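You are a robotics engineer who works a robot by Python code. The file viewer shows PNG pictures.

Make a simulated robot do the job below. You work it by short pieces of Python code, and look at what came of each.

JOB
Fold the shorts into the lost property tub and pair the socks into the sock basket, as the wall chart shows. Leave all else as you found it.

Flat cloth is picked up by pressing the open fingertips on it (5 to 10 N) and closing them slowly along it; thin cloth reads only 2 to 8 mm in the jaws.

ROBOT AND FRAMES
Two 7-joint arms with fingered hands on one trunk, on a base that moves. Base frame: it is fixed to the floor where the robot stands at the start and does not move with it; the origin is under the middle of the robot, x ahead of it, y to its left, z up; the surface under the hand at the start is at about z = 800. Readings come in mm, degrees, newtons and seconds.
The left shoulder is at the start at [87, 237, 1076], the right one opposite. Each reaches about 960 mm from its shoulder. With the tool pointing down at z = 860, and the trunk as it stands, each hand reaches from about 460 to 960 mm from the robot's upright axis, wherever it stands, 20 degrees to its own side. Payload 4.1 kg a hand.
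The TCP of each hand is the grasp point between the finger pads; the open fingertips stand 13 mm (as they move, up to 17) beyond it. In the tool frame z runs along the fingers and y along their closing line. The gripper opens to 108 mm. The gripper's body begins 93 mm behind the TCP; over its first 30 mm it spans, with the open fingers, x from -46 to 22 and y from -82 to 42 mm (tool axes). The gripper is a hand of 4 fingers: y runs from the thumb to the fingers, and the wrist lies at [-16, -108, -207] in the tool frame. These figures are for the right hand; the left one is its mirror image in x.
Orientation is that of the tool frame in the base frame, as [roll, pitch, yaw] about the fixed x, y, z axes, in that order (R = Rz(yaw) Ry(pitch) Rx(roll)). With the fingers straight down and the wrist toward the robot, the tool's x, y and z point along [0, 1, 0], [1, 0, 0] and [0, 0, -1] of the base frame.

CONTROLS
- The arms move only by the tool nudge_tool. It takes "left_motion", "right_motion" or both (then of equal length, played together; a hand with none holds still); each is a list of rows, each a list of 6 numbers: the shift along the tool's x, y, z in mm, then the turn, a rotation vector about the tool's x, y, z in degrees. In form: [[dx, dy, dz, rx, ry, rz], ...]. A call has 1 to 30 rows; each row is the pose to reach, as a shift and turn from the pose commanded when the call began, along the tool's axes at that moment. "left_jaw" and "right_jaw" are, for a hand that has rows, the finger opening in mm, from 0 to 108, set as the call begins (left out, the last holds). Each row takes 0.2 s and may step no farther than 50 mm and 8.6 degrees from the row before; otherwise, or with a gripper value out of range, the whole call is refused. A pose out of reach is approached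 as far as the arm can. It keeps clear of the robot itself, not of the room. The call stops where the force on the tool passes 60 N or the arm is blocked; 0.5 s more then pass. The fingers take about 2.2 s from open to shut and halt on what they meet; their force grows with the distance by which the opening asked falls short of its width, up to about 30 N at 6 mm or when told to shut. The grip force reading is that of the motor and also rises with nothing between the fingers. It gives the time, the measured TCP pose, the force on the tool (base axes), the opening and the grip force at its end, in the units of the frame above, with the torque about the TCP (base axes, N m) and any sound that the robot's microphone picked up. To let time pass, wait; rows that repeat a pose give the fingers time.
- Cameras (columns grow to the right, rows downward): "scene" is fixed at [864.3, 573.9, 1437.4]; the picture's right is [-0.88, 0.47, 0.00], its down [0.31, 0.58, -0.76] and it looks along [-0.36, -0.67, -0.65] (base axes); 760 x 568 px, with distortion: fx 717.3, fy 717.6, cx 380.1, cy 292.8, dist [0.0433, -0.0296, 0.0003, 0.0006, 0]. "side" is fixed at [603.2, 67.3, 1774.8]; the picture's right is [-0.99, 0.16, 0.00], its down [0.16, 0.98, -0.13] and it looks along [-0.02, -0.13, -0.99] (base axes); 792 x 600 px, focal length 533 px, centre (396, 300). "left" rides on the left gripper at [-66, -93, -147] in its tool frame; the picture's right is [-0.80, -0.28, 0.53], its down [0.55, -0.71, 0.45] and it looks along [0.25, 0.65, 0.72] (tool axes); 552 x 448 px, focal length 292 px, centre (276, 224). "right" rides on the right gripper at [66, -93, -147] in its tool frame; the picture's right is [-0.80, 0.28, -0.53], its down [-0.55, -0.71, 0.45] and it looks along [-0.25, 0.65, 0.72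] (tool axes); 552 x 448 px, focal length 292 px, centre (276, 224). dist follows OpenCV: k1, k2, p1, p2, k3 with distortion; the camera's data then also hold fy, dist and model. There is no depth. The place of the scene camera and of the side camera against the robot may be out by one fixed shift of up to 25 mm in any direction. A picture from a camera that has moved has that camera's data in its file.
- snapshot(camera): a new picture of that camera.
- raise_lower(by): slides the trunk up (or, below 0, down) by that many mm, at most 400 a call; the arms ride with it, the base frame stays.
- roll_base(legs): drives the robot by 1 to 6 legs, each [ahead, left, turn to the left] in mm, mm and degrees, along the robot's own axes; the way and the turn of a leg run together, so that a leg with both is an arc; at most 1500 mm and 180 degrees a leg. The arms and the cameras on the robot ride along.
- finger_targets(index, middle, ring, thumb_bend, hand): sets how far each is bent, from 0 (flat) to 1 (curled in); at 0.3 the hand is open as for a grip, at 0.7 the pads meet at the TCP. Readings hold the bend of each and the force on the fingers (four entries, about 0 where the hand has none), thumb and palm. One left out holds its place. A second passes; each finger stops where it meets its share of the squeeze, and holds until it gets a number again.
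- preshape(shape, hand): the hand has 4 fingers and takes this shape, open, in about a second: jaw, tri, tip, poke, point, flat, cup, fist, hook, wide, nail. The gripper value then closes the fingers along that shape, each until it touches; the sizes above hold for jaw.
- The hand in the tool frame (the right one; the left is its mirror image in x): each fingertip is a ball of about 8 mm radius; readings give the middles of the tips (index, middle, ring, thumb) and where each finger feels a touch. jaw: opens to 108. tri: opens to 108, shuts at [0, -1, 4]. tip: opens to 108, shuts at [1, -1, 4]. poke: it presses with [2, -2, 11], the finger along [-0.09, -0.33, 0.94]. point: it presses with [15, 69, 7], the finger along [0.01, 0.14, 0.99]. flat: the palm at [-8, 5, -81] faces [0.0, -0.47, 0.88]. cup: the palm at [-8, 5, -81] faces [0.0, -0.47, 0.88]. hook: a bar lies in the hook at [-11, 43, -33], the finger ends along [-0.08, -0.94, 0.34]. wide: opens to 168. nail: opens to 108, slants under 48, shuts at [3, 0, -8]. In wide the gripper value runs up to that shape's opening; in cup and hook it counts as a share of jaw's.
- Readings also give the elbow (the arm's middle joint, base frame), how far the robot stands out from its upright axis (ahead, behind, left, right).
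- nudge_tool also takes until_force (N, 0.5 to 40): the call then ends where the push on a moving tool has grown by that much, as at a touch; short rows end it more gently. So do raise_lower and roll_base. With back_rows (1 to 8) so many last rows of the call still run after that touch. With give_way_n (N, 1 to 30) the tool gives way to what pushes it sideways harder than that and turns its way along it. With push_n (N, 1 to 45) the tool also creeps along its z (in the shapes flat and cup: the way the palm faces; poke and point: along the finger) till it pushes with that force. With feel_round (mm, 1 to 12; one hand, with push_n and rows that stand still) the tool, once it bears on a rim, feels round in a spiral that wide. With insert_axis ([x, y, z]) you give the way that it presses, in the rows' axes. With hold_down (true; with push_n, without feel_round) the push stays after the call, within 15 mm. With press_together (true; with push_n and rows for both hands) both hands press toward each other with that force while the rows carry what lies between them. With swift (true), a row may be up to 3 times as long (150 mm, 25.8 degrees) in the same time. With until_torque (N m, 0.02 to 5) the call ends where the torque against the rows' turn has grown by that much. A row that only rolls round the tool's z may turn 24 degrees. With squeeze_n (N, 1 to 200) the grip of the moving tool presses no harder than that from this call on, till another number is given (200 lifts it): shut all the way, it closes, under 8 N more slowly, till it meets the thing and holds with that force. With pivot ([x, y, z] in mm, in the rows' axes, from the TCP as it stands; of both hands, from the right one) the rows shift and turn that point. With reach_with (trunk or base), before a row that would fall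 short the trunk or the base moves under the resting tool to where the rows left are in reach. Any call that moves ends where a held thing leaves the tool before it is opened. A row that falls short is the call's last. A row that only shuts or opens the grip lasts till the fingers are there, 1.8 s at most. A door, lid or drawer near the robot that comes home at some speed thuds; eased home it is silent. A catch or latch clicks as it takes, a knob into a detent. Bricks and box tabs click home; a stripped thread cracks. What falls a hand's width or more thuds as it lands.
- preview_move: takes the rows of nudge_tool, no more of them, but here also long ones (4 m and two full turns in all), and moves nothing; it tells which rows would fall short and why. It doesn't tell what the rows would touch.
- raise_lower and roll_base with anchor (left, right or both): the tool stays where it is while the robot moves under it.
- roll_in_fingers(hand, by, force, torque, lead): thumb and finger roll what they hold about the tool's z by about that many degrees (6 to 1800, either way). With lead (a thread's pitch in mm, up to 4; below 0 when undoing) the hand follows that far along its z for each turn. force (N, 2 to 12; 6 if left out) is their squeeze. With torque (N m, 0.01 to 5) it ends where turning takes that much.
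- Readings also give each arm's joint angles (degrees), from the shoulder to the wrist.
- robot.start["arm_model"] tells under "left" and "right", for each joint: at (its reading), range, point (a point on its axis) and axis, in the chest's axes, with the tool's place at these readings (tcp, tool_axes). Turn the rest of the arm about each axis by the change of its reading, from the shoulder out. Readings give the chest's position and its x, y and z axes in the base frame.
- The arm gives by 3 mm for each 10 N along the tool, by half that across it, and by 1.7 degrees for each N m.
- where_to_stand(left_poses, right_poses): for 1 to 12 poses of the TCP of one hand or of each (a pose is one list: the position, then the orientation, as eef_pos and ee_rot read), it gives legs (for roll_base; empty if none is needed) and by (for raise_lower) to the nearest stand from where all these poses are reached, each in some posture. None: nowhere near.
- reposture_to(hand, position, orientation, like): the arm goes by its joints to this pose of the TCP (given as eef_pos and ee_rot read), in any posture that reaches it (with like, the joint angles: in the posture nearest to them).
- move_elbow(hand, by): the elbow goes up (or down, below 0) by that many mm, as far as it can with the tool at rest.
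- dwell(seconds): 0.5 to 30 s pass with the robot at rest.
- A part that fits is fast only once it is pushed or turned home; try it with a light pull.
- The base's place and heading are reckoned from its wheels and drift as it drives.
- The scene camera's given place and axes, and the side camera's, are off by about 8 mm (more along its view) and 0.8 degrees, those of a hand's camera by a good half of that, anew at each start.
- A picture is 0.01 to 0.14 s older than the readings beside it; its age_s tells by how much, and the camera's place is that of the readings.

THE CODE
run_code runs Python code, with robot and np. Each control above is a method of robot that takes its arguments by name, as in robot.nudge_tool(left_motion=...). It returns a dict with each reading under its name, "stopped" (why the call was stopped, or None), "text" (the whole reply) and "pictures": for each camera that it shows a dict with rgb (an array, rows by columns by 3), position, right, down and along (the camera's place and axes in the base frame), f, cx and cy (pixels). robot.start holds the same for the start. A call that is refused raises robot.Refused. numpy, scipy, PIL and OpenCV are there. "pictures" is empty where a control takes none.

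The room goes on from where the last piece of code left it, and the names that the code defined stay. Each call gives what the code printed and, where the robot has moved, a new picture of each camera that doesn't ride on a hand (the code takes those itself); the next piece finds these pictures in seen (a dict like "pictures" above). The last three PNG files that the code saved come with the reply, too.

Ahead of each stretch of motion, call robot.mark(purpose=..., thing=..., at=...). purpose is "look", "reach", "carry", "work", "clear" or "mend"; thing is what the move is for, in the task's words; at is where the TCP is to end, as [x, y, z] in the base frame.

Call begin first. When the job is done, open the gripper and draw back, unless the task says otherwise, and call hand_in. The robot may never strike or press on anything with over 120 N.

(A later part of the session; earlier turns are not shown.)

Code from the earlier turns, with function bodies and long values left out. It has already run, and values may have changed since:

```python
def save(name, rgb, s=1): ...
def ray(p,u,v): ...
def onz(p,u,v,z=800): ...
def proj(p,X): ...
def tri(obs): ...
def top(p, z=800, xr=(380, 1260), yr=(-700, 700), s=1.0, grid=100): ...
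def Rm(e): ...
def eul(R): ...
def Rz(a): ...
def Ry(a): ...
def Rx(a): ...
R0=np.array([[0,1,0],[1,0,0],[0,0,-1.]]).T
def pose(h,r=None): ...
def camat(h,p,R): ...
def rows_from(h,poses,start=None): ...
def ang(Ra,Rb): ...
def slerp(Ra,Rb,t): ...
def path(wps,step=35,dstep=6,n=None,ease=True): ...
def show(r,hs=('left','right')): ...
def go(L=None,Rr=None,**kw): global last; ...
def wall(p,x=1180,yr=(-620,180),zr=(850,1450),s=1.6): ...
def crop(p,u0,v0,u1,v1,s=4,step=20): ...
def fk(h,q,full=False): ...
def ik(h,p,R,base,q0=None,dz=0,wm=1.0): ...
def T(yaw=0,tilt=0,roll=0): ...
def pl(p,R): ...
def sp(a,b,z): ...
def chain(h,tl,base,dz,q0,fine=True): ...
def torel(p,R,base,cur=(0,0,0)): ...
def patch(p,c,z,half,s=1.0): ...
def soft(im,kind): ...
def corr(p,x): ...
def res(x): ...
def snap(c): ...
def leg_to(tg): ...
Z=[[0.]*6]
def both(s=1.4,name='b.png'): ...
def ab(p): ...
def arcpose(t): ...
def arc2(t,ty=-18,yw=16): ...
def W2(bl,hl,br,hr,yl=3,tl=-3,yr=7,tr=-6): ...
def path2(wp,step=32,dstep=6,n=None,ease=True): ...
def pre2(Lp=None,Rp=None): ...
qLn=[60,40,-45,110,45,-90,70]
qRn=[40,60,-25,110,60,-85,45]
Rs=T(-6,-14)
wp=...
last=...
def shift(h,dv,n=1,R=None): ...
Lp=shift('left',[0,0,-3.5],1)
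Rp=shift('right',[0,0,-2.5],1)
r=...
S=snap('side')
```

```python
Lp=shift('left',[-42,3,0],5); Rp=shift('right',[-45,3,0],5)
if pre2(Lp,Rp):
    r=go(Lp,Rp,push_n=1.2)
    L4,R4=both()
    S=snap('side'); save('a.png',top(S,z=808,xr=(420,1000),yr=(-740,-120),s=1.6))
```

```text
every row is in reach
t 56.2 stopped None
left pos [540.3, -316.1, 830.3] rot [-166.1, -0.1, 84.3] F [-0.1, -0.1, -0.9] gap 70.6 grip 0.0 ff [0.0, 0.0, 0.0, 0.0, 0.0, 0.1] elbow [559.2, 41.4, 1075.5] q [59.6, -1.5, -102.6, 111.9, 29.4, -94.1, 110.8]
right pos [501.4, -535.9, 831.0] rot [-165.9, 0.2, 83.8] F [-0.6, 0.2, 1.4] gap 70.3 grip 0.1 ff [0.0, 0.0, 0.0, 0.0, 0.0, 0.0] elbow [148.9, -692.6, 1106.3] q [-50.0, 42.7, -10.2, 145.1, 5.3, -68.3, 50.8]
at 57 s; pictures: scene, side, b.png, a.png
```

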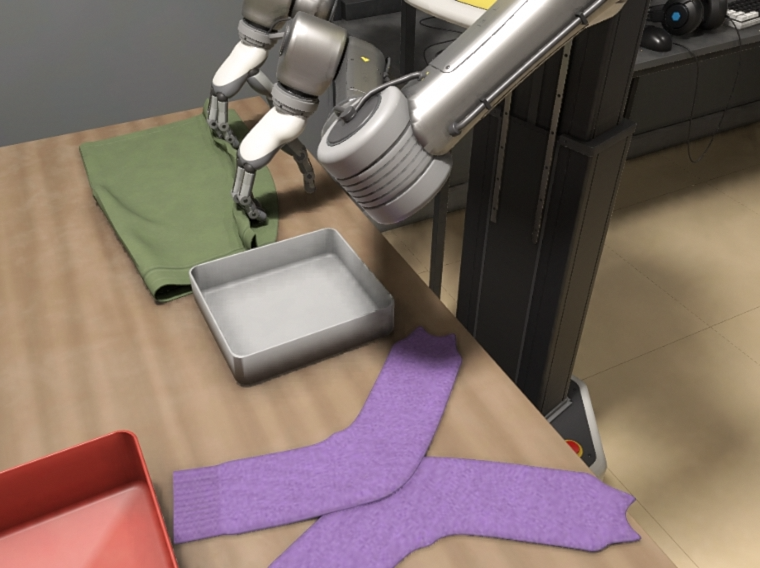

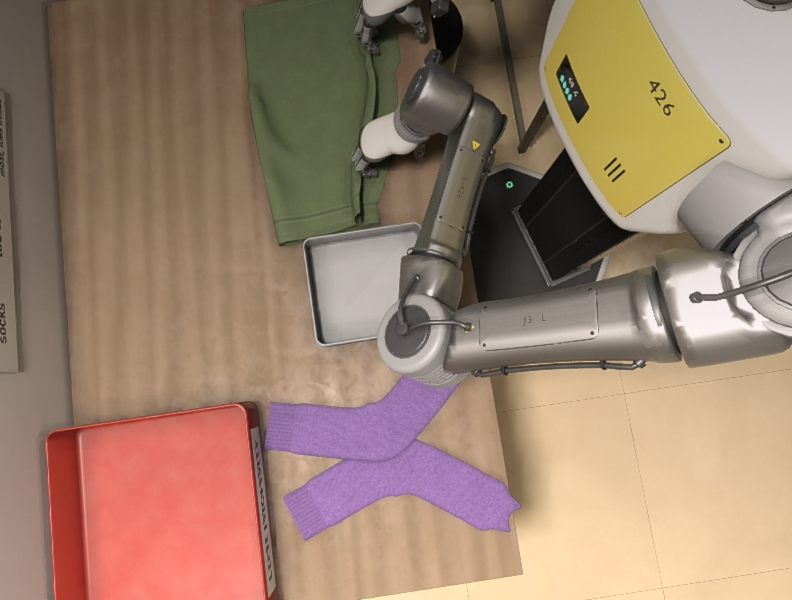

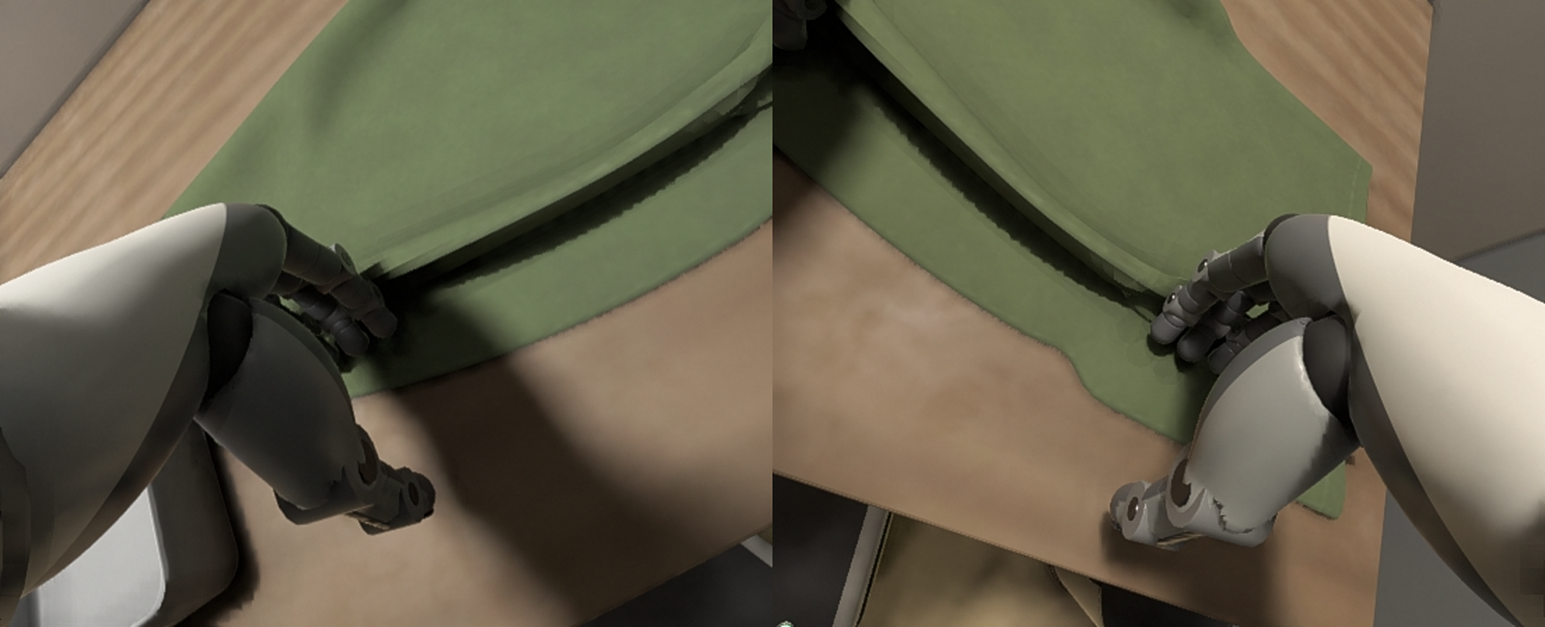

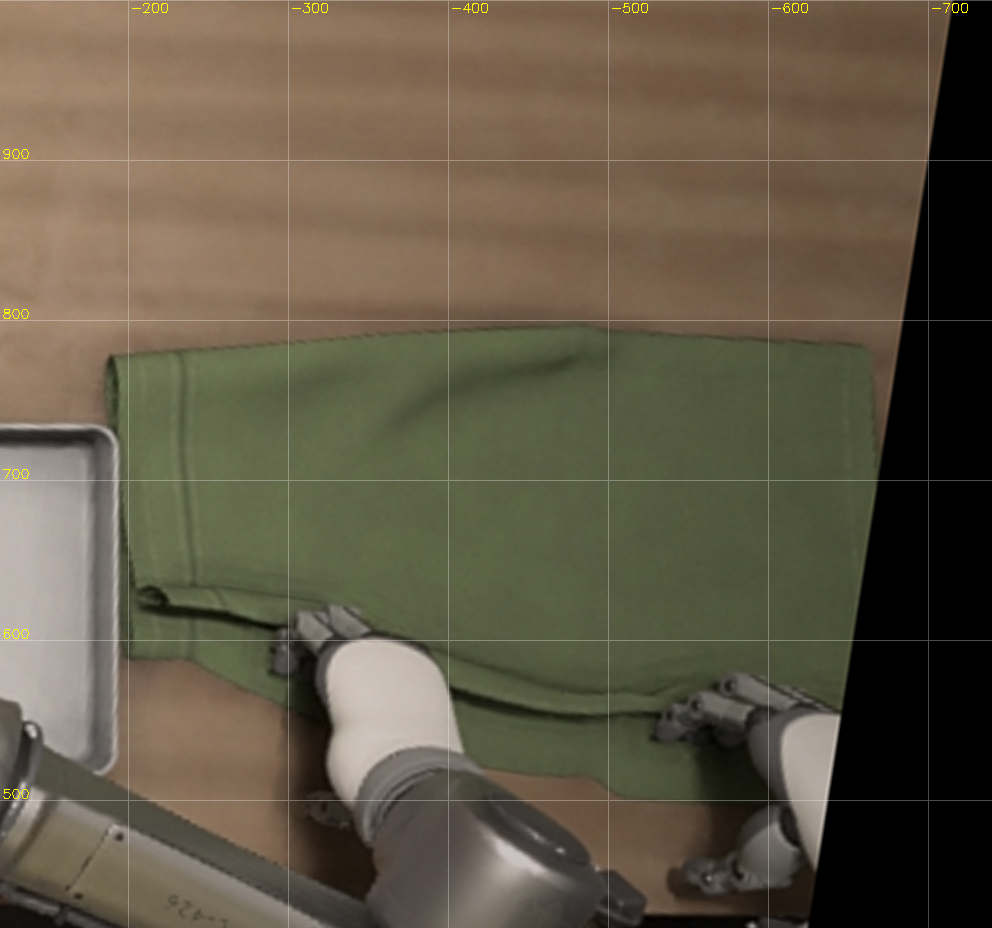

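```python
pl_,Rl=pose('left'); pr_,Rr0=pose('right')
for dy,yw in [(-10,6),(-20,14),(-30,20)]:
    wp=[((pl_,Rl),(pr_,Rr0)),((pl_+[-28,0,8],Rl),(pr_+[-28,dy,8],T(yw,-16))),((pl_+[-30,0,55],Rl),(pr_+[-30,dy*1.6,55],T(yw*1.6,-18)))]
    Lp,Rp=path2(wp,step=22)
    if pre2(Lp,Rp): break
print(dy,yw)
robot.mark(purpose='clear',thing='shorts',at=Rp[-1][0].round().tolist())
r=go(Lp,Rp)
L4,R4=both()
S=snap('side'); save('a.png',top(S,z=808,xr=(420,1000),yr=(-740,-120),s=1.6))
```

```text
every row is in reach
-10 6
t 59.3 stopped None
left pos [512.0, -313.6, 884.7] rot [-166.0, -0.1, 84.3] F [-0.1, -1.0, -0.5] gap 70.6 grip 0.0 ff [0.0, 0.0, 0.0, 0.1, 0.0, 0.1] elbow [567.6, 33.4, 1096.3] q [62.5, -2.2, -99.4, 121.2, 33.7, -102.6, 115.2]
right pos [472.7, -552.3, 887.0] rot [-162.1, -0.2, 99.6] F [0.7, 0.2, 0.2] gap 70.3 grip 0.0 ff [0.1, 0.0, 0.0, 0.0, 0.1, 0.1] elbow [417.5, -777.7, 1381.3] q [-64.2, 106.1, -23.4, 143.7, -25.4, -41.4, 114.5]
at 59 s; pictures: scene, side, b.png, a.png
```

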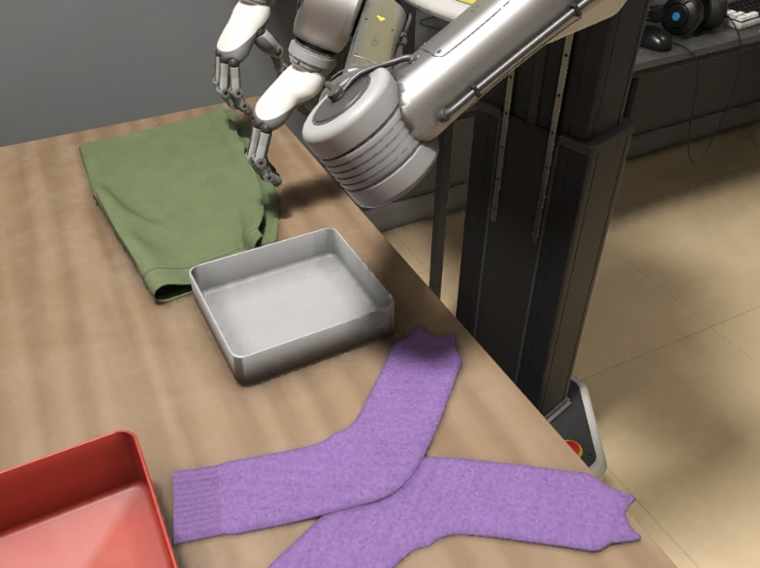

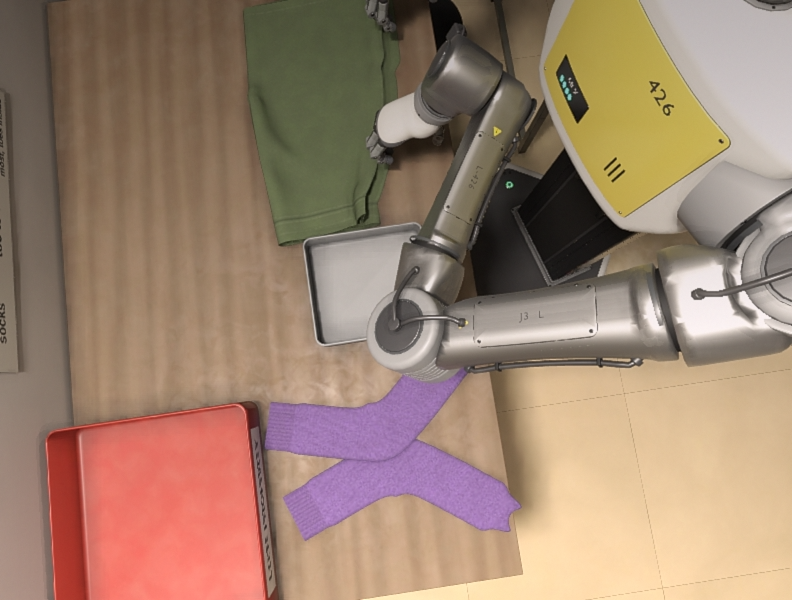

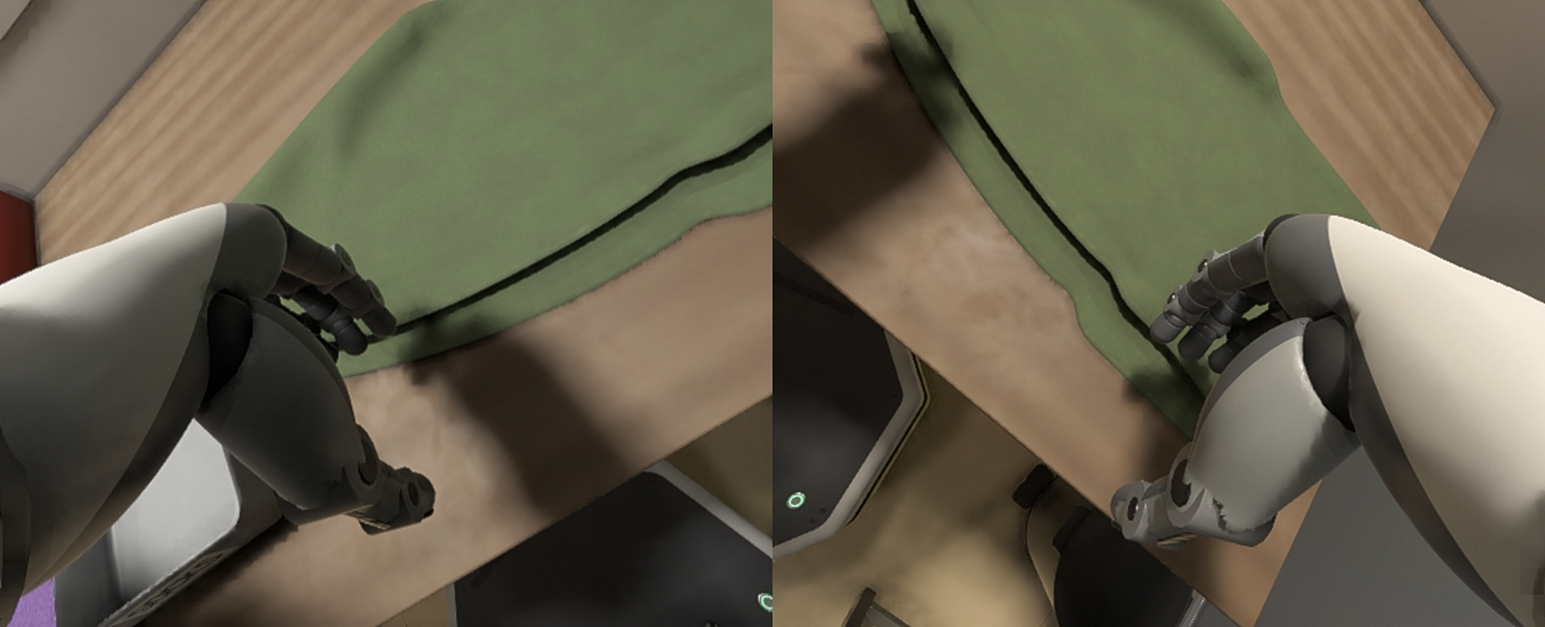

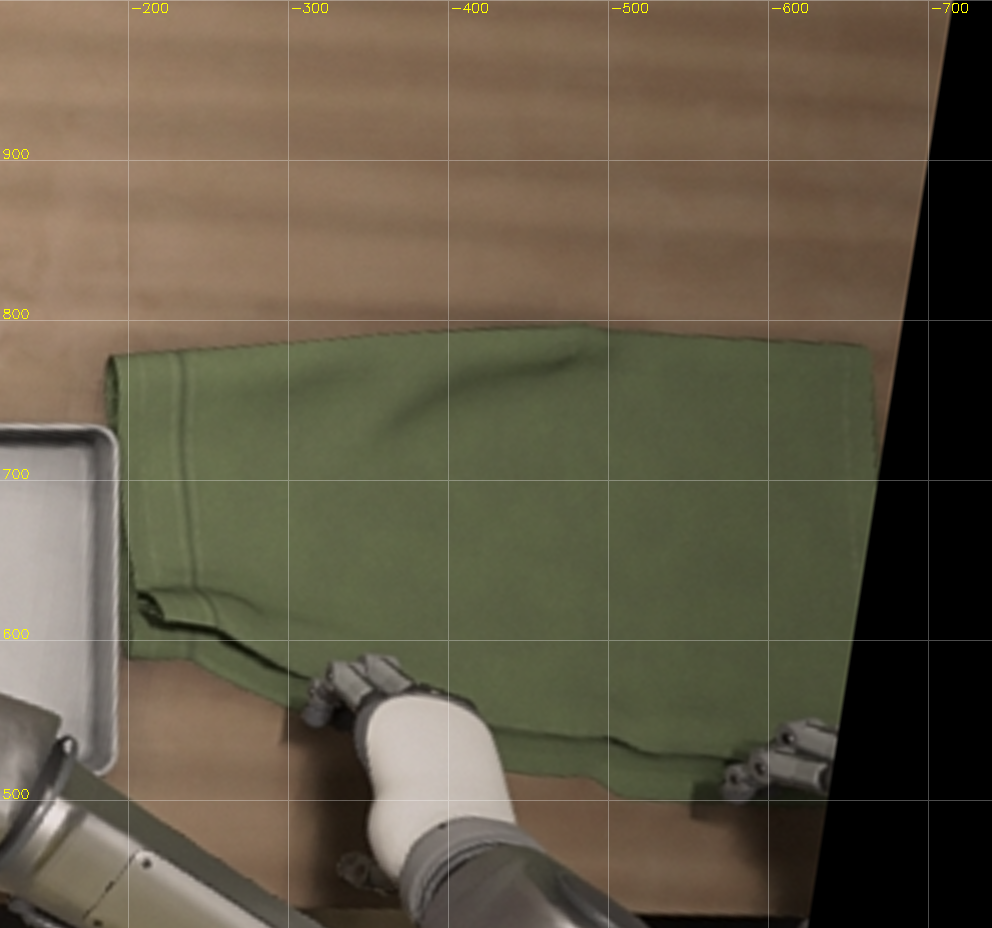

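```python
N=snap('scene')
save('a.png',np.concatenate([crop(N,180,85,300,175,6,20),crop(N,200,190,320,280,6,20)],1))
save('c.png',crop(S,320,170,420,250,8,10))
```

```text
at 59 s; pictures: a.png, c.png
```

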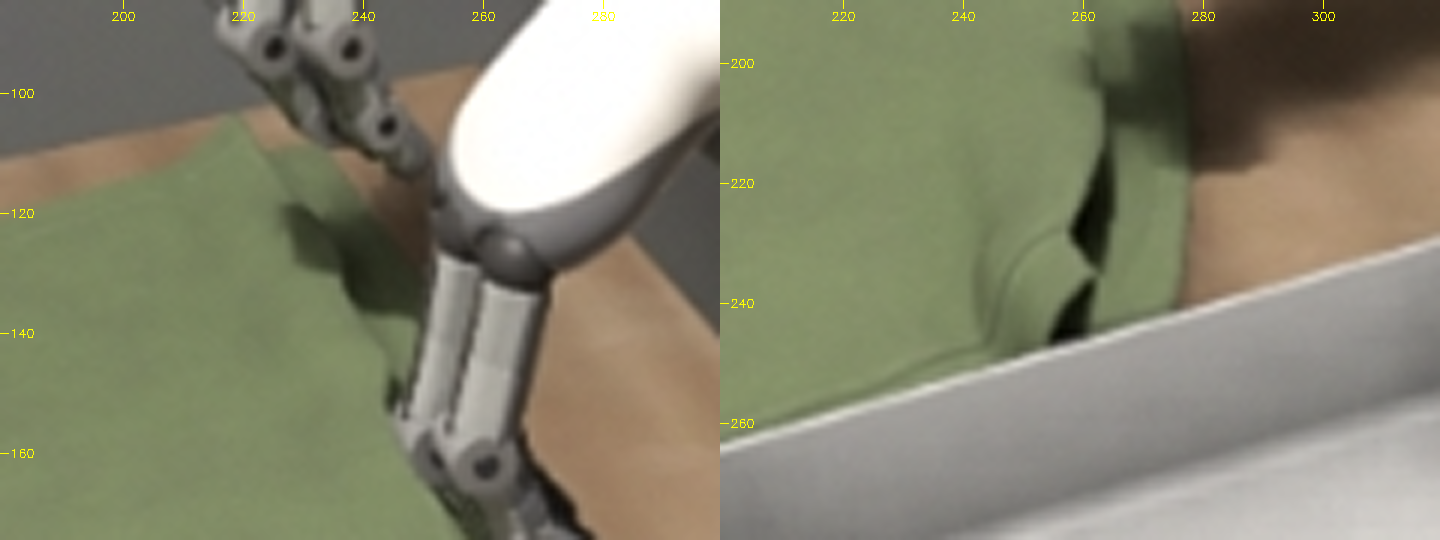

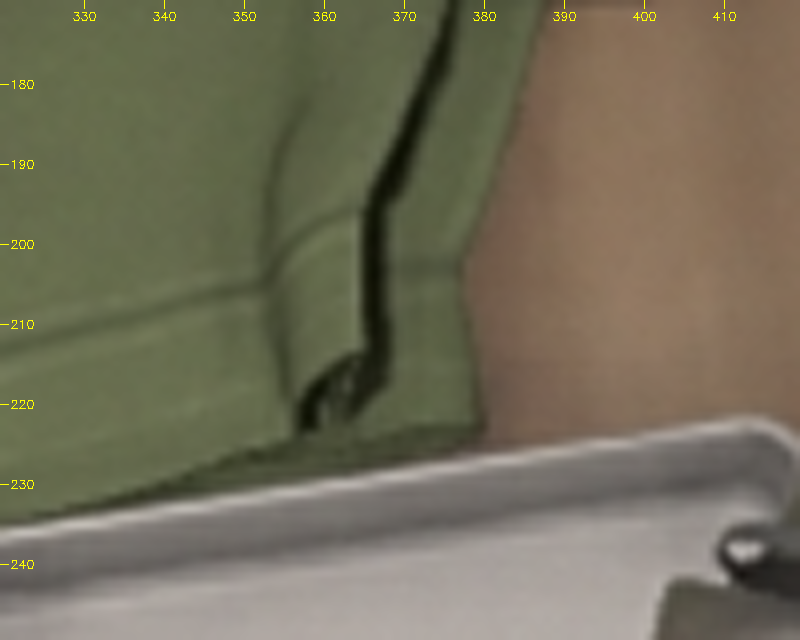

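```python
def Th(yaw,tilt=0,roll=0): return Rz(yaw)@Rx(roll)@Ry(-tilt)@R0   # roll>0: fingertips toward the hand's left, body toward its right
def run(h,tl,base,dz,q0):
    o=chain(h,tl,base,dz,q0)
    print('  ',h,'err',max(s['err'] for s in o),'mg',[int(s['mg']) for s in o],'q0',o[0]['q'],'qe',o[-1]['q'],'elb',o[0]['elbow'],o[-1]['elbow']); return o[-1]['q']
for base,dz in [((225,110,-47),220),((225,110,-40),220),((225,110,-55),220)]:
    print(base,dz)
    th=base[2]-5
    def back(p,R): return torel(p,R,(225,110,5),base)
    TLs=[(np.array([778,-438,818.]),T(-88)),(np.array([778,-438,1040.]),T(-85,8)),back(np.array([905,375,1137.]),Th(-10,10))]
    TRs=[(np.array([533,-438,818.]),T(-90)),(np.array([533,-438,1040.]),T(-70,12)),back(np.array([905,130,1137.]),Th(10,10))]
    ql=run('left',TLs,base,dz,qLn); qr=run('right',TRs,base,dz,qRn)
for dz in [110,60]:
    base=(225,110,5); print(base,dz)
    run('left',[(np.array([905,375,1030.]),Th(-10,10)),(np.array([1115,375,835.]),Th(-12,12,10))],base,dz,ql)
    run('right',[(np.array([905,130,1030.]),Th(10,10)),(np.array([1115,130,835.]),Th(12,12,-10))],base,dz,qr)
```

```text
(225, 110, -47) 220
   left err 0.0 mg [42, 47, 51, 53, 55, 52, 45, 36, 29] q0 [ 56.  19. -61.  58.  55. -43.   7.] qe [ 53.  54. -40. 115.  45. -76.  47.] elb [ 715.   -2. 1096.] [ 827.  184. 1188.]
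   right err 0.0 mg [13, 8, 5, 5, 9, 15, 20, 28] q0 [  33.   23.  -56.   96.    4. -102.  101.] qe [ 79.  45. -73. 116.  41. -82.  86.] elb [ 181. -349.  992.] [ 237. -482. 1291.]
(225, 110, -40) 220
   left err 0.0 mg [29, 36, 40, 43, 44, 47, 46, 41, 35, 29] q0 [ 62.   6. -61.  43.  61. -41.  -5.] qe [ 50.  51. -35. 115.  44. -79.  44.] elb [ 670.  -19. 1111.] [ 808.  248. 1168.]
   right err 0.0 mg [11, 5, 2, 4, 10, 9, 12, 18, 28] q0 [  27.   30.  -52.  102.    4. -104.  103.] qe [ 83.  46. -78. 116.  42. -79.  89.] elb [ 182. -365.  989.] [ 308. -476. 1316.]
(225, 110, -55) 220
   left err 0.0 mg [54, 58, 57, 52, 48, 39, 28] q0 [ 49.  31. -58.  70.  50. -44.  15.] qe [ 53.  55. -41. 116.  46. -75.  48.] elb [ 747.    5. 1086.] [ 834.  102. 1193.]
   right err 0.0 mg [16, 12, 10, 11, 16, 22, 28] q0 [ 40.  18. -64.  90.   8. -99. 102.] qe [ 82.  46. -77. 116.  42. -80.  88.] elb [ 179. -343. 1011.] [ 154. -478. 1307.]
(225, 110, 5) 110
   left err 0.0 mg [28, 37, 48, 58, 57, 48] q0 [ 54.  55. -41. 116.  46. -75.  48.] qe [ 62.  26. -57.  50.  38. -39.  26.] elb [ 537.  634. 1086.] [ 633.  462. 1040.]
   right err 0.0 mg [28, 37, 47, 53, 51, 42] q0 [ 82.  46. -77. 116.  42. -80.  88.] qe [ 75.  19. -90.  51.  36. -44.  68.] elb [ 698. -245. 1200.] [ 708.  -96. 1090.]
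(225, 110, 5) 60
   left err 0.0 mg [29, 37, 46, 54, 59, 52] q0 [ 59.  56. -39. 115.  51. -79.  47.] qe [ 64.  29. -55.  56.  39. -45.  25.] elb [ 548.  632. 1065.] [ 635.  477. 1009.]
   right err 0.0 mg [28, 36, 44, 51, 54, 46] q0 [ 86.  47. -74. 116.  48. -82.  86.] qe [ 79.  23. -88.  57.  39. -48.  66.] elb [ 697. -244. 1180.] [ 715. -111. 1071.]
at 59 s; pictures: none, as the robot has not moved
```

```python
B2=(225,110,-52); cur=last['robot x, y, heading']
preL=(np.array([772,-395,935.]),T(-86)); preR=(np.array([533,-405,935.]),T(-84))
tL=torel(*preL,B2,cur); tR=torel(*preR,B2,cur); print(tL[0],eul(tL[1]),tR[0],eul(tR[1]))
sR=ik('right',*preR,B2,[38,21,-60,95,8,-100,100],220); print(sR)
Lp=path([pose('left'),((pose('left')[0]+tL[0])/2*[1,1,0]+[0,0,935],slerp(pose('left')[1],tL[1],0.5)),tL],step=40); print(len(Lp))
Rp=path([pose('right'),((pose('right')[0]+tR[0])/2*[1,1,0]+[0,0,935],slerp(pose('right')[1],tR[1],0.5)),tR],n=len(Lp))
pre2(Lp,Rp)
```

```text
[898.50598215 101.65209548 935.        ] [-180.     0.    70.6] [ 812.76518254 -121.66273897  935.        ] [180.    0.   72.6]
{'q': array([  56.,   32.,  -73.,  113.,   29., -109.,  116.]), 'err': 0.1, 'aerr': np.float64(0.0), 'mg': 6.0, 'elbow': array([ 193., -433., 1118.])}
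17
right hand would fall short: row 1, 2, 3, 4, 5, 6, 7, 8, 9, 10, 11, 12, 13, 14, 15, 16, 17 (row 1: joint 4 at its end (1 is at the shoulder); short by 24.0 mm and 1.0 degrees; another posture of the arm reaches the last pose; with reach_with the robot looks for a place from which the rows are in reach)
at 59 s; pictures: scene, side
```

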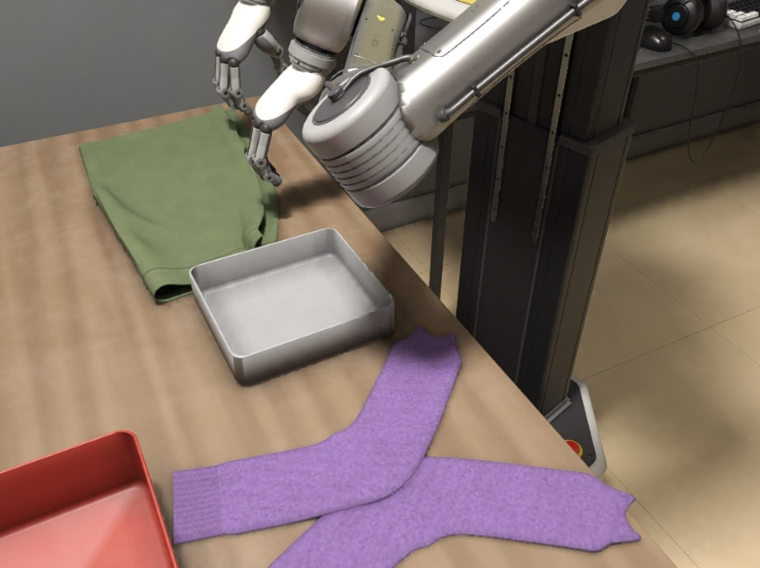

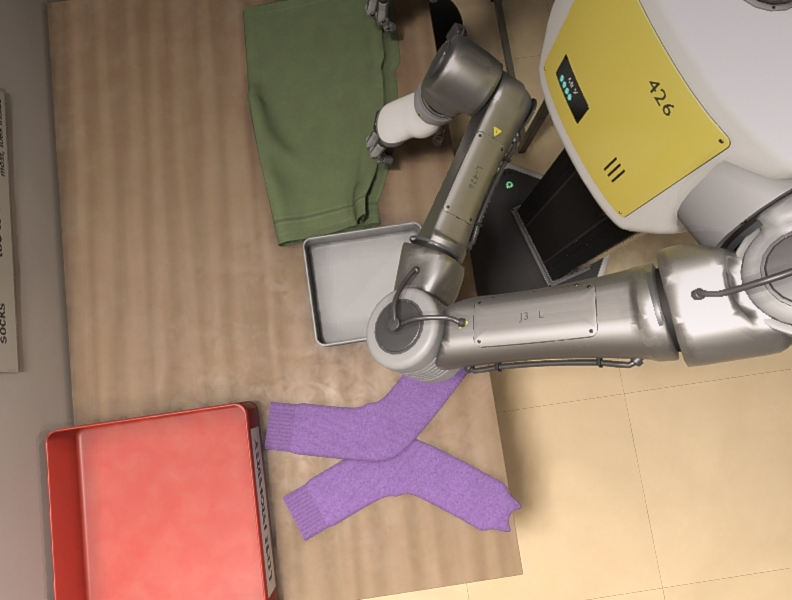

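```python
preR=(np.array([533,-420,925.]),T(-80,4)); tR=torel(*preR,B2,cur)
wp=[(pose('left'),pose('right')),((np.array([620,-220,925.]),T(-10,-8)),(np.array([600,-580,900.]),T(8,-14))),((np.array([770,-60,935.]),T(-15,-3)),(np.array([740,-420,920.]),T(-3,-5))),(tL,tR)]
Lp,Rp=path2(wp,step=38); print(len(Lp)); ok=pre2(Lp,Rp)
q0=np.array(last['right_joint angles']); q1=ik('right',*preR,B2,[38,21,-60,95,8,-100,100],220)['q']; print(q1)
for t in np.linspace(0,1,8):
    P,RR,pts=fk('right',q0+(q1-q0)*t,True); Rb=Rz(cur[2]); c=np.array([cur[0]+5,cur[1],1282]); print((Rb@P+c).round(),(Rb@pts[3]+c).round())
```

```text
20
every row is in reach
[  55.   33.  -76.  112.   23. -105.  112.]
[ 474. -551.  881.] [ 416. -781. 1374.]
[ 551. -581.  862.] [ 379. -797. 1320.]
[ 615. -578.  837.] [ 373. -797. 1243.]
[ 676. -536.  812.] [ 405. -775. 1161.]
[ 734. -457.  800.] [ 470. -727. 1096.]
[ 784. -351.  814.] [ 553. -655. 1062.]
[ 817. -237.  857.] [ 636. -563. 1069.]
[ 827. -132.  923.] [ 700. -458. 1114.]
at 59 s; pictures: scene, side
```

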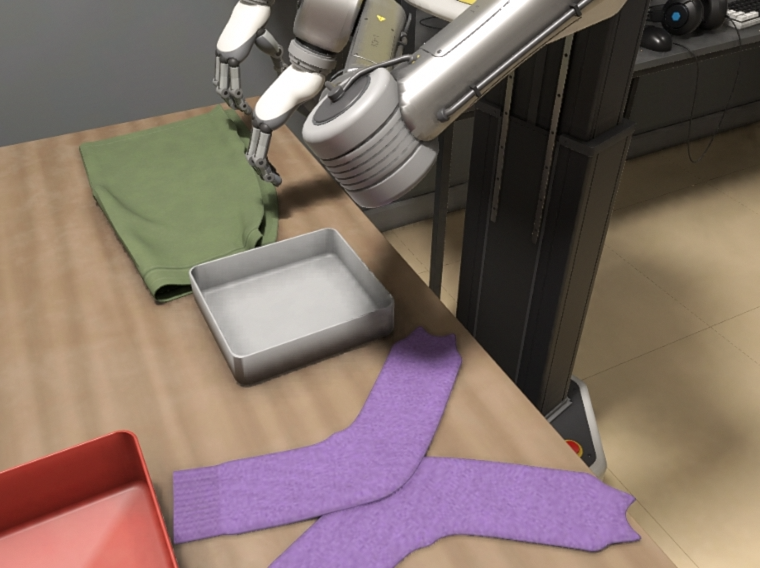

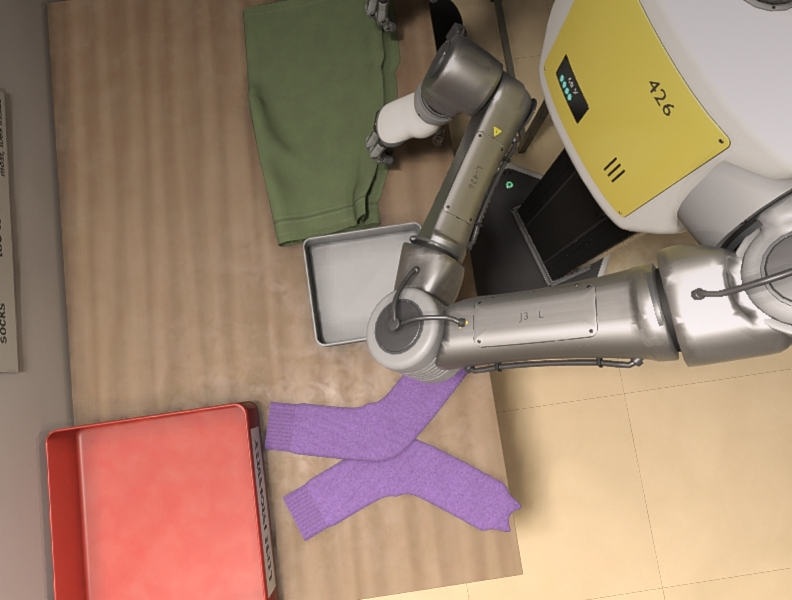

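```python
robot.mark(purpose='reach',thing='shorts',at=[533,-440,818])
r=go(Lp,Rp,left_jaw=56,right_jaw=56)
if r['stopped'] is None:
    last=robot.roll_base(legs=[leg_to(B2)]); show(last); print(last['robot x, y, heading'])
    L4,R4=both()
    S=snap('side')
    save('a.png',np.concatenate([top(c,z=806,xr=(440,860),yr=(-720,-160),s=1.3,grid=50) for c in (L4,R4)],1))
    save('c.png',top(S,z=806,xr=(440,860),yr=(-720,-160),s=1.3,grid=50))
```

```text
t 65.0 stopped None
left pos [897.4, 99.8, 934.2] rot [179.9, 0.4, 70.8] F [0.6, 0.1, 0.7] gap 56.1 grip 0.1 ff [0.1, 0.0, 0.1, 0.0, 0.0, 0.0] elbow [520.3, 314.2, 1261.2] q [74.7, 47.4, -94.1, 92.2, 54.5, -33.2, 48.1]
right pos [823.2, -124.0, 923.2] rot [176.1, 0.4, 77.0] F [-0.3, 0.0, 0.2] gap 56.1 grip 0.1 ff [0.0, 0.1, 0.0, 0.0, 0.1, 0.0] elbow [644.3, -438.2, 1038.2] q [42.2, 24.2, -61.5, 108.7, 7.5, -109.1, 95.1]
t 68.3 stopped None
left pos [768.8, -395.1, 933.9] rot [179.8, 0.4, 3.3] F [0.0, -0.1, -0.9] gap 56.1 grip 0.0 ff [0.0, 0.0, 0.1, 0.1, 0.0, 0.1] elbow [821.8, 37.5, 1265.4] q [74.4, 47.4, -93.9, 92.3, 53.7, -33.2, 48.5]
right pos [533.3, -411.4, 920.9] rot [176.1, 0.4, 9.5] F [-0.8, -1.1, -0.6] gap 56.1 grip 0.0 ff [0.0, 0.0, 0.0, 0.0, 0.1, 0.0] elbow [177.9, -364.6, 1039.2] q [42.2, 24.3, -61.4, 108.6, 7.5, -109.0, 95.1]
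[230.3, 120.6, -52.5]
at 68 s; pictures: scene, side, b.png, a.png, c.png
```

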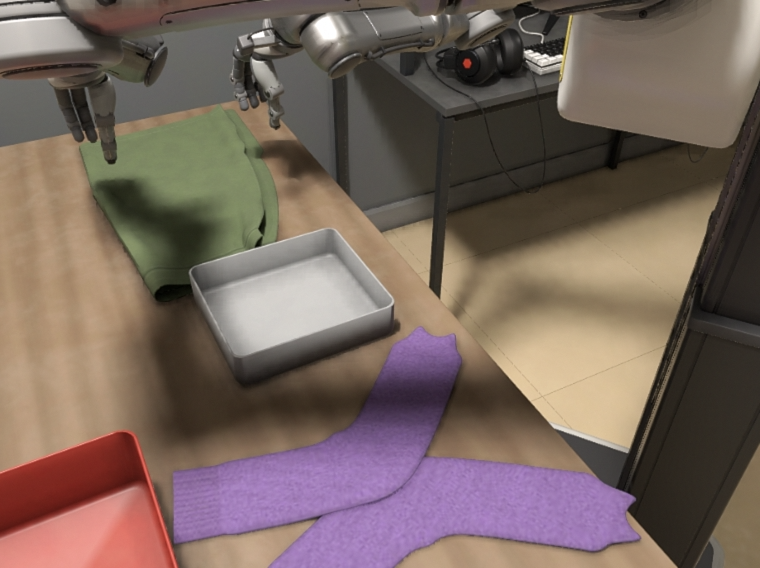

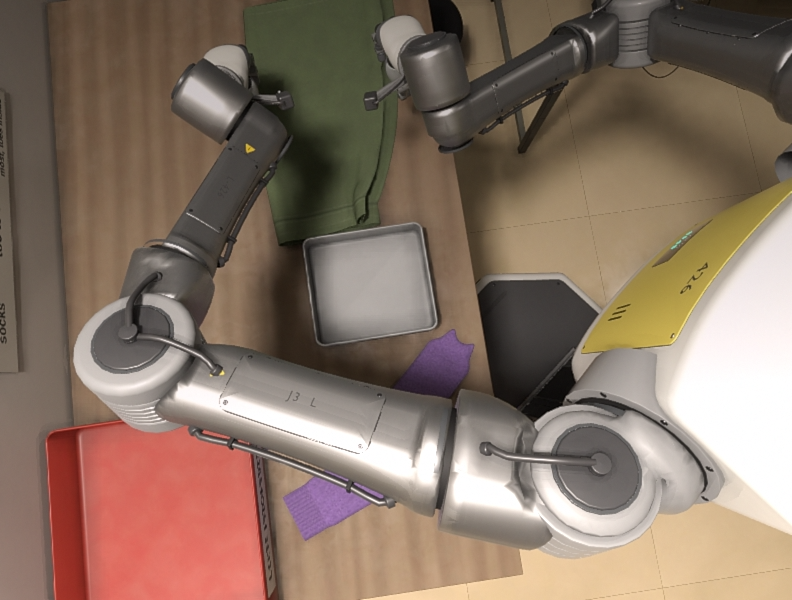

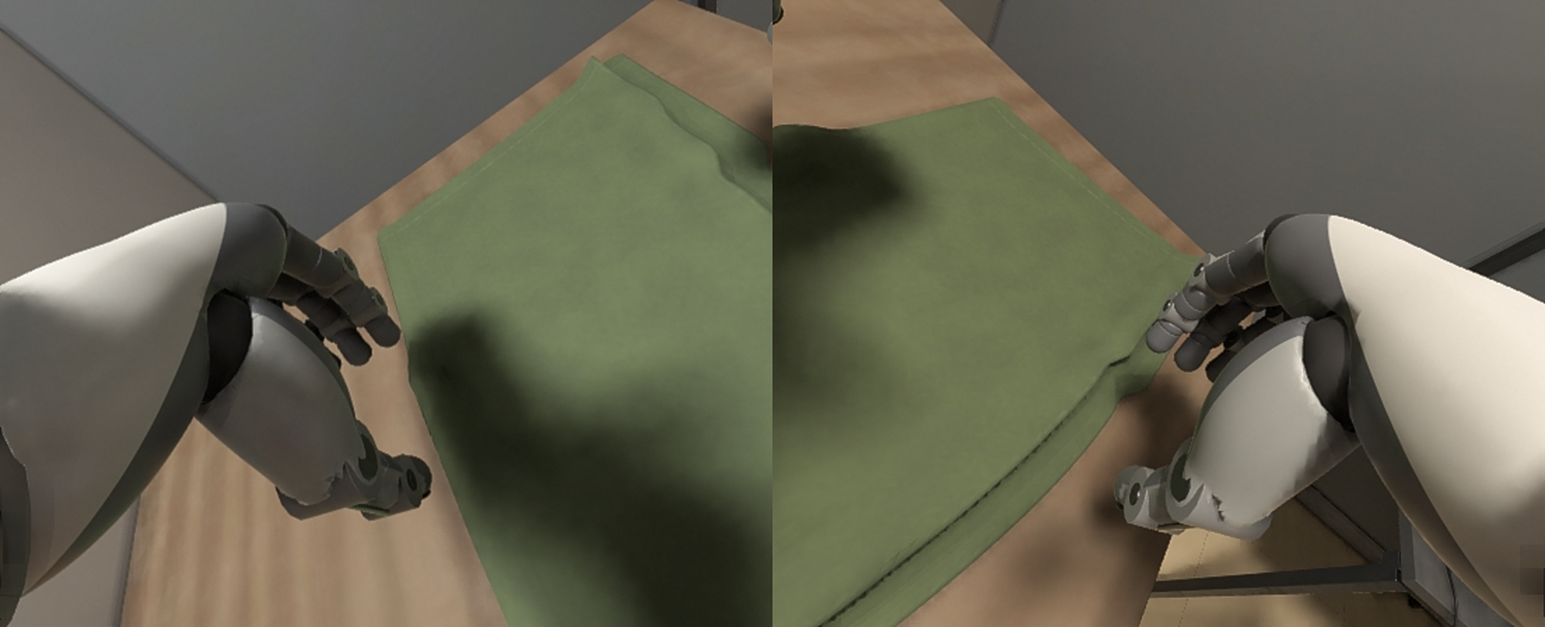

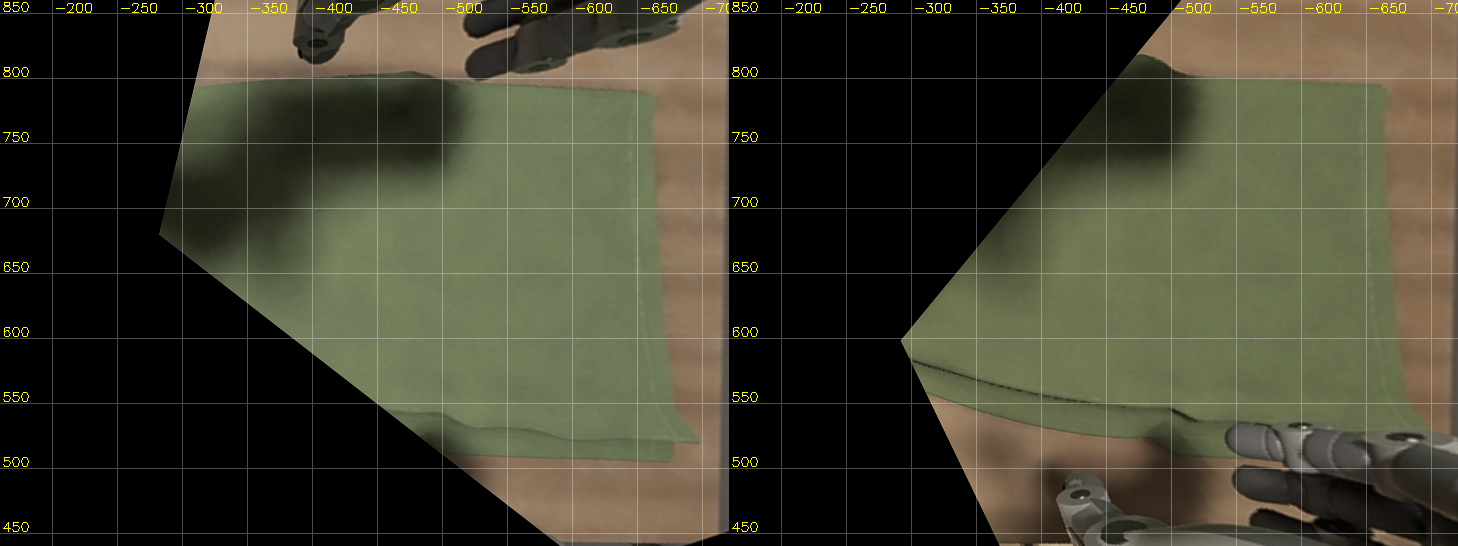

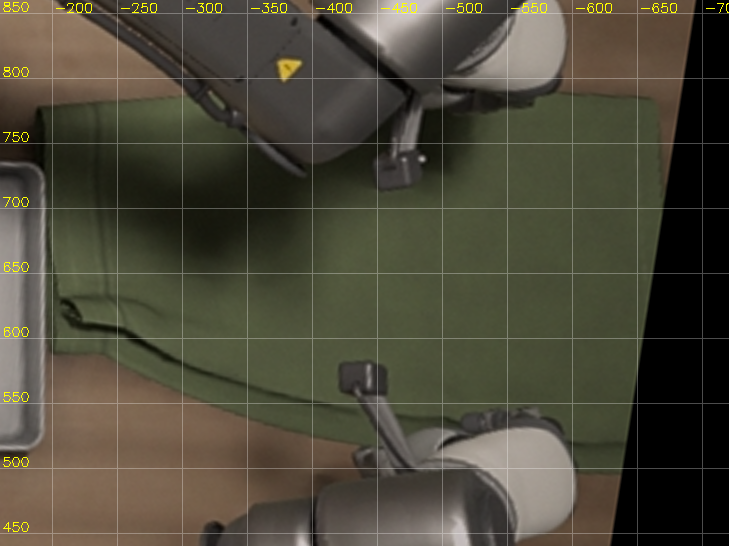

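```python
gL=(np.array([784,-436,826.]),T(-88,0)); gR=(np.array([541,-436,822.]),T(-93,0))
wp=[(pose('left'),pose('right')),((gL[0]+[0,3,35],gL[1]),(gR[0]+[0,2,35],T(-90,1))),(gL,gR)]
Lp,Rp=path2(wp,step=22)
up=[((gL[0]+[0,0,120],T(-87,4)),(gR[0]+[0,0,120],T(-80,8))),((gL[0]+[0,0,240],T(-85,8)),(gR[0]+[0,0,240],T(-68,14)))]
L2,R2=path2([(gL,gR)]+up,step=35)
if pre2(Lp+L2,Rp+R2):
    go(Lp,Rp)
    robot.mark(purpose='work',thing='shorts',at=[541,-436,816])
    last=robot.nudge_tool(left_motion=Z*6,right_motion=Z*6,push_n=8); show(last); print(last['left_torque'],last['right_torque'],last['left_fingertips'],last['right_fingertips'])
    L4,R4=both()
```

```text
every row is in reach
t 70.4 stopped None
left pos [785.3, -437.8, 826.0] rot [179.7, -0.1, 2.3] F [0.2, 0.2, 0.2] gap 56.1 grip 0.1 ff [0.0, 0.0, 0.0, 0.0, 0.0, 0.1] elbow [773.4, -16.1, 1190.7] q [68.5, 33.3, -96.2, 68.3, 60.2, -23.3, 36.4]
right pos [542.1, -437.1, 821.4] rot [-179.9, 0.0, -2.7] F [-0.5, 0.2, 0.0] gap 56.1 grip 0.0 ff [0.0, 0.0, 0.0, 0.0, 0.0, 0.0] elbow [188.8, -328.6, 1012.9] q [38.8, 18.6, -61.1, 89.7, 6.4, -100.5, 103.4]
t 71.9 stopped None
left pos [784.3, -436.3, 816.7] rot [179.6, -0.2, 2.4] F [-0.1, 0.6, 8.3] gap 56.1 grip 0.0 ff [0.1, 0.0, 0.0, 0.0, 0.0, 0.1] elbow [770.9, -18.0, 1182.8] q [67.7, 32.2, -96.3, 66.5, 60.4, -22.7, 35.7]
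right pos [542.0, -437.6, 814.7] rot [179.5, -0.2, -2.8] F [0.0, 0.9, 7.9] gap 56.2 grip 0.2 ff [0.0, 0.1, 0.0, 0.0, 0.0, 0.0] elbow [188.9, -332.7, 1012.7] q [38.5, 18.2, -61.6, 88.2, 5.5, -99.2, 103.8]
[0.09, -0.04, 0.05] [-0.16, -0.02, -0.02] [[-8.4, 35.3, 5.6], [9.1, 36.1, 3.4], [27.2, 36.1, 0.0], [3.1, -36.0, 2.4]] [[7.6, 35.8, 4.3], [-10.8, 35.7, 3.6], [-26.6, 37.8, 0.0], [-3.2, -36.2, 3.3]]
at 72 s; pictures: scene, side, b.png
```

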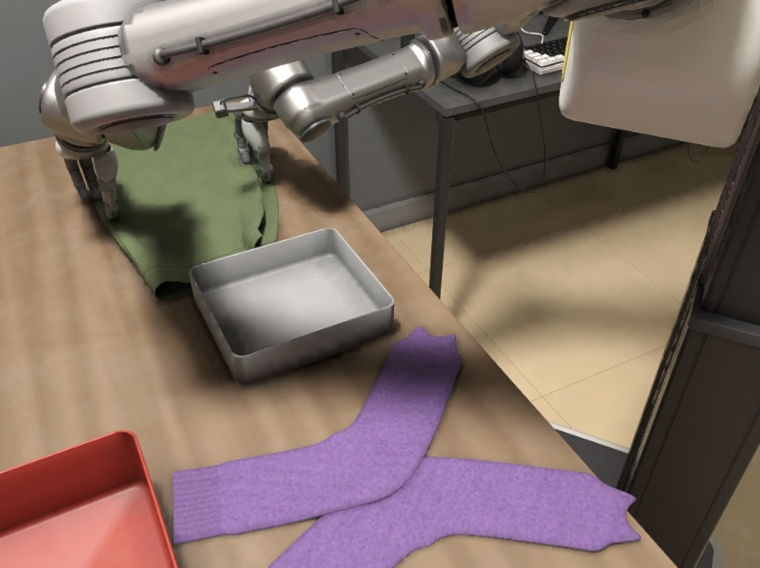

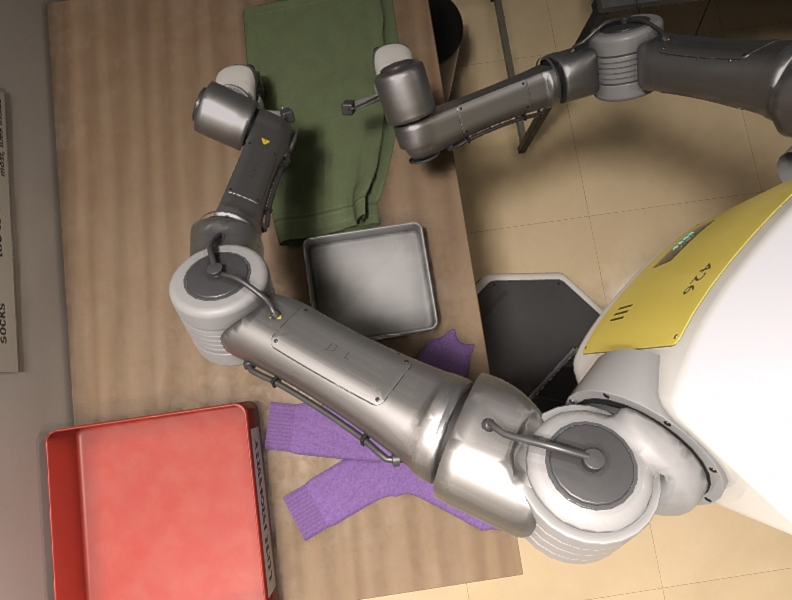

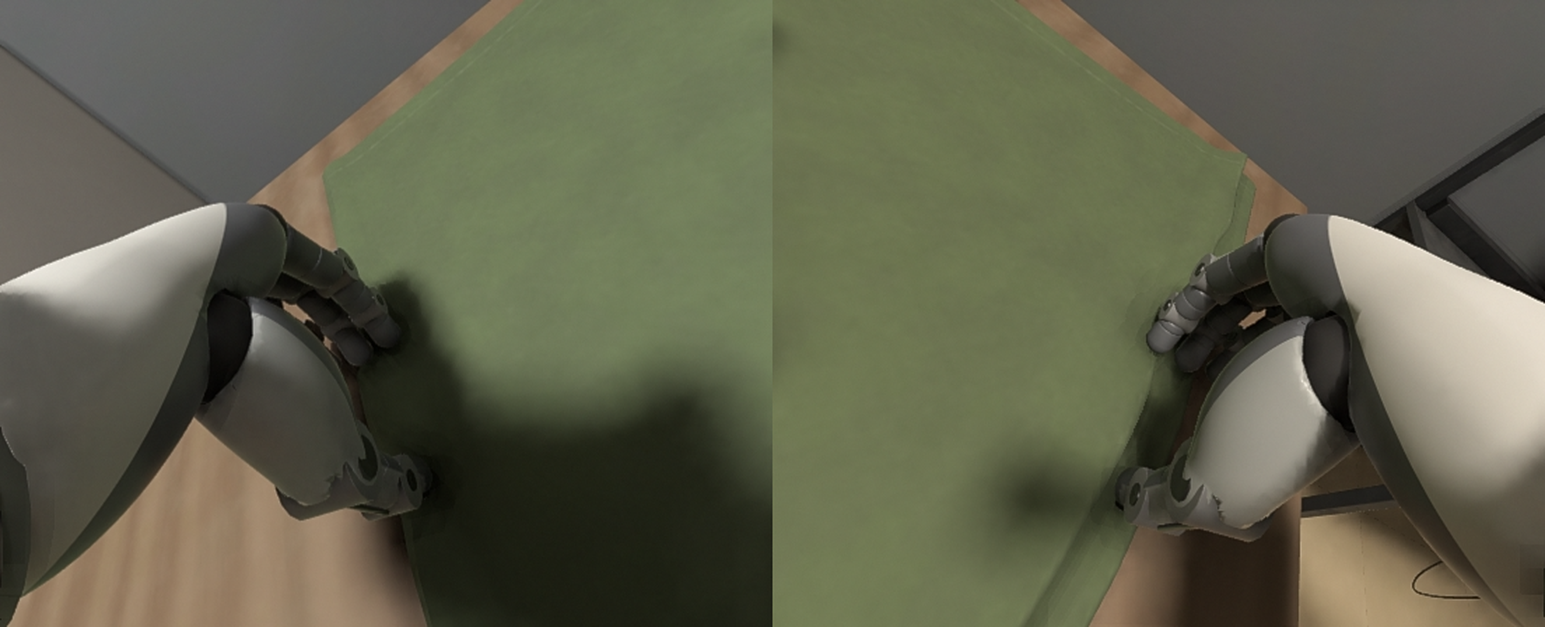

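```python
last=robot.nudge_tool(left_motion=Z*12,right_motion=Z*12,push_n=7,left_jaw=0,right_jaw=0); show(last); print(last['left_fingertips'],last['right_fingertips'])
La,Ra=both(name='a.png')
if min(last['left_finger_force'],last['right_finger_force'])>20:
    robot.mark(purpose='carry',thing='shorts',at=[1115,130,835])
    Lp,Rp=path2([(pose('left'),pose('right')),((np.array([785,-436,885.]),T(-88,2)),(np.array([541,-436,883.]),T(-87,4)))],n=5)
    go(Lp,Rp)
    L4,R4=both()
```

```text
t 74.8 stopped None
left pos [784.4, -438.1, 817.0] rot [179.7, -0.3, 1.8] F [0.4, -2.1, 6.2] gap 6.9 grip 0.2 ff [0.0, 0.0, 0.0, 0.0, 0.0, 0.0] elbow [771.0, -22.8, 1183.7] q [68.0, 32.1, -96.6, 66.5, 61.4, -22.4, 34.6]
right pos [542.2, -438.0, 815.2] rot [179.7, -0.1, -2.9] F [0.4, 0.2, 6.6] gap 3.7 grip 29.6 ff [0.1, 0.0, 0.0, 0.1, 0.1, 0.0] elbow [188.9, -332.7, 1012.7] q [38.5, 18.3, -61.4, 88.3, 5.8, -99.3, 103.5]
[[-7.9, -1.8, 3.6], [8.7, 4.8, 4.8], [27.2, -0.1, 1.4], [2.2, -29.2, 4.2]] [[7.8, 14.3, 2.3], [-11.2, 2.7, 5.1], [-25.9, 7.1, 0.4], [0.8, -5.7, 2.6]]
at 75 s; pictures: scene, side, a.png
```

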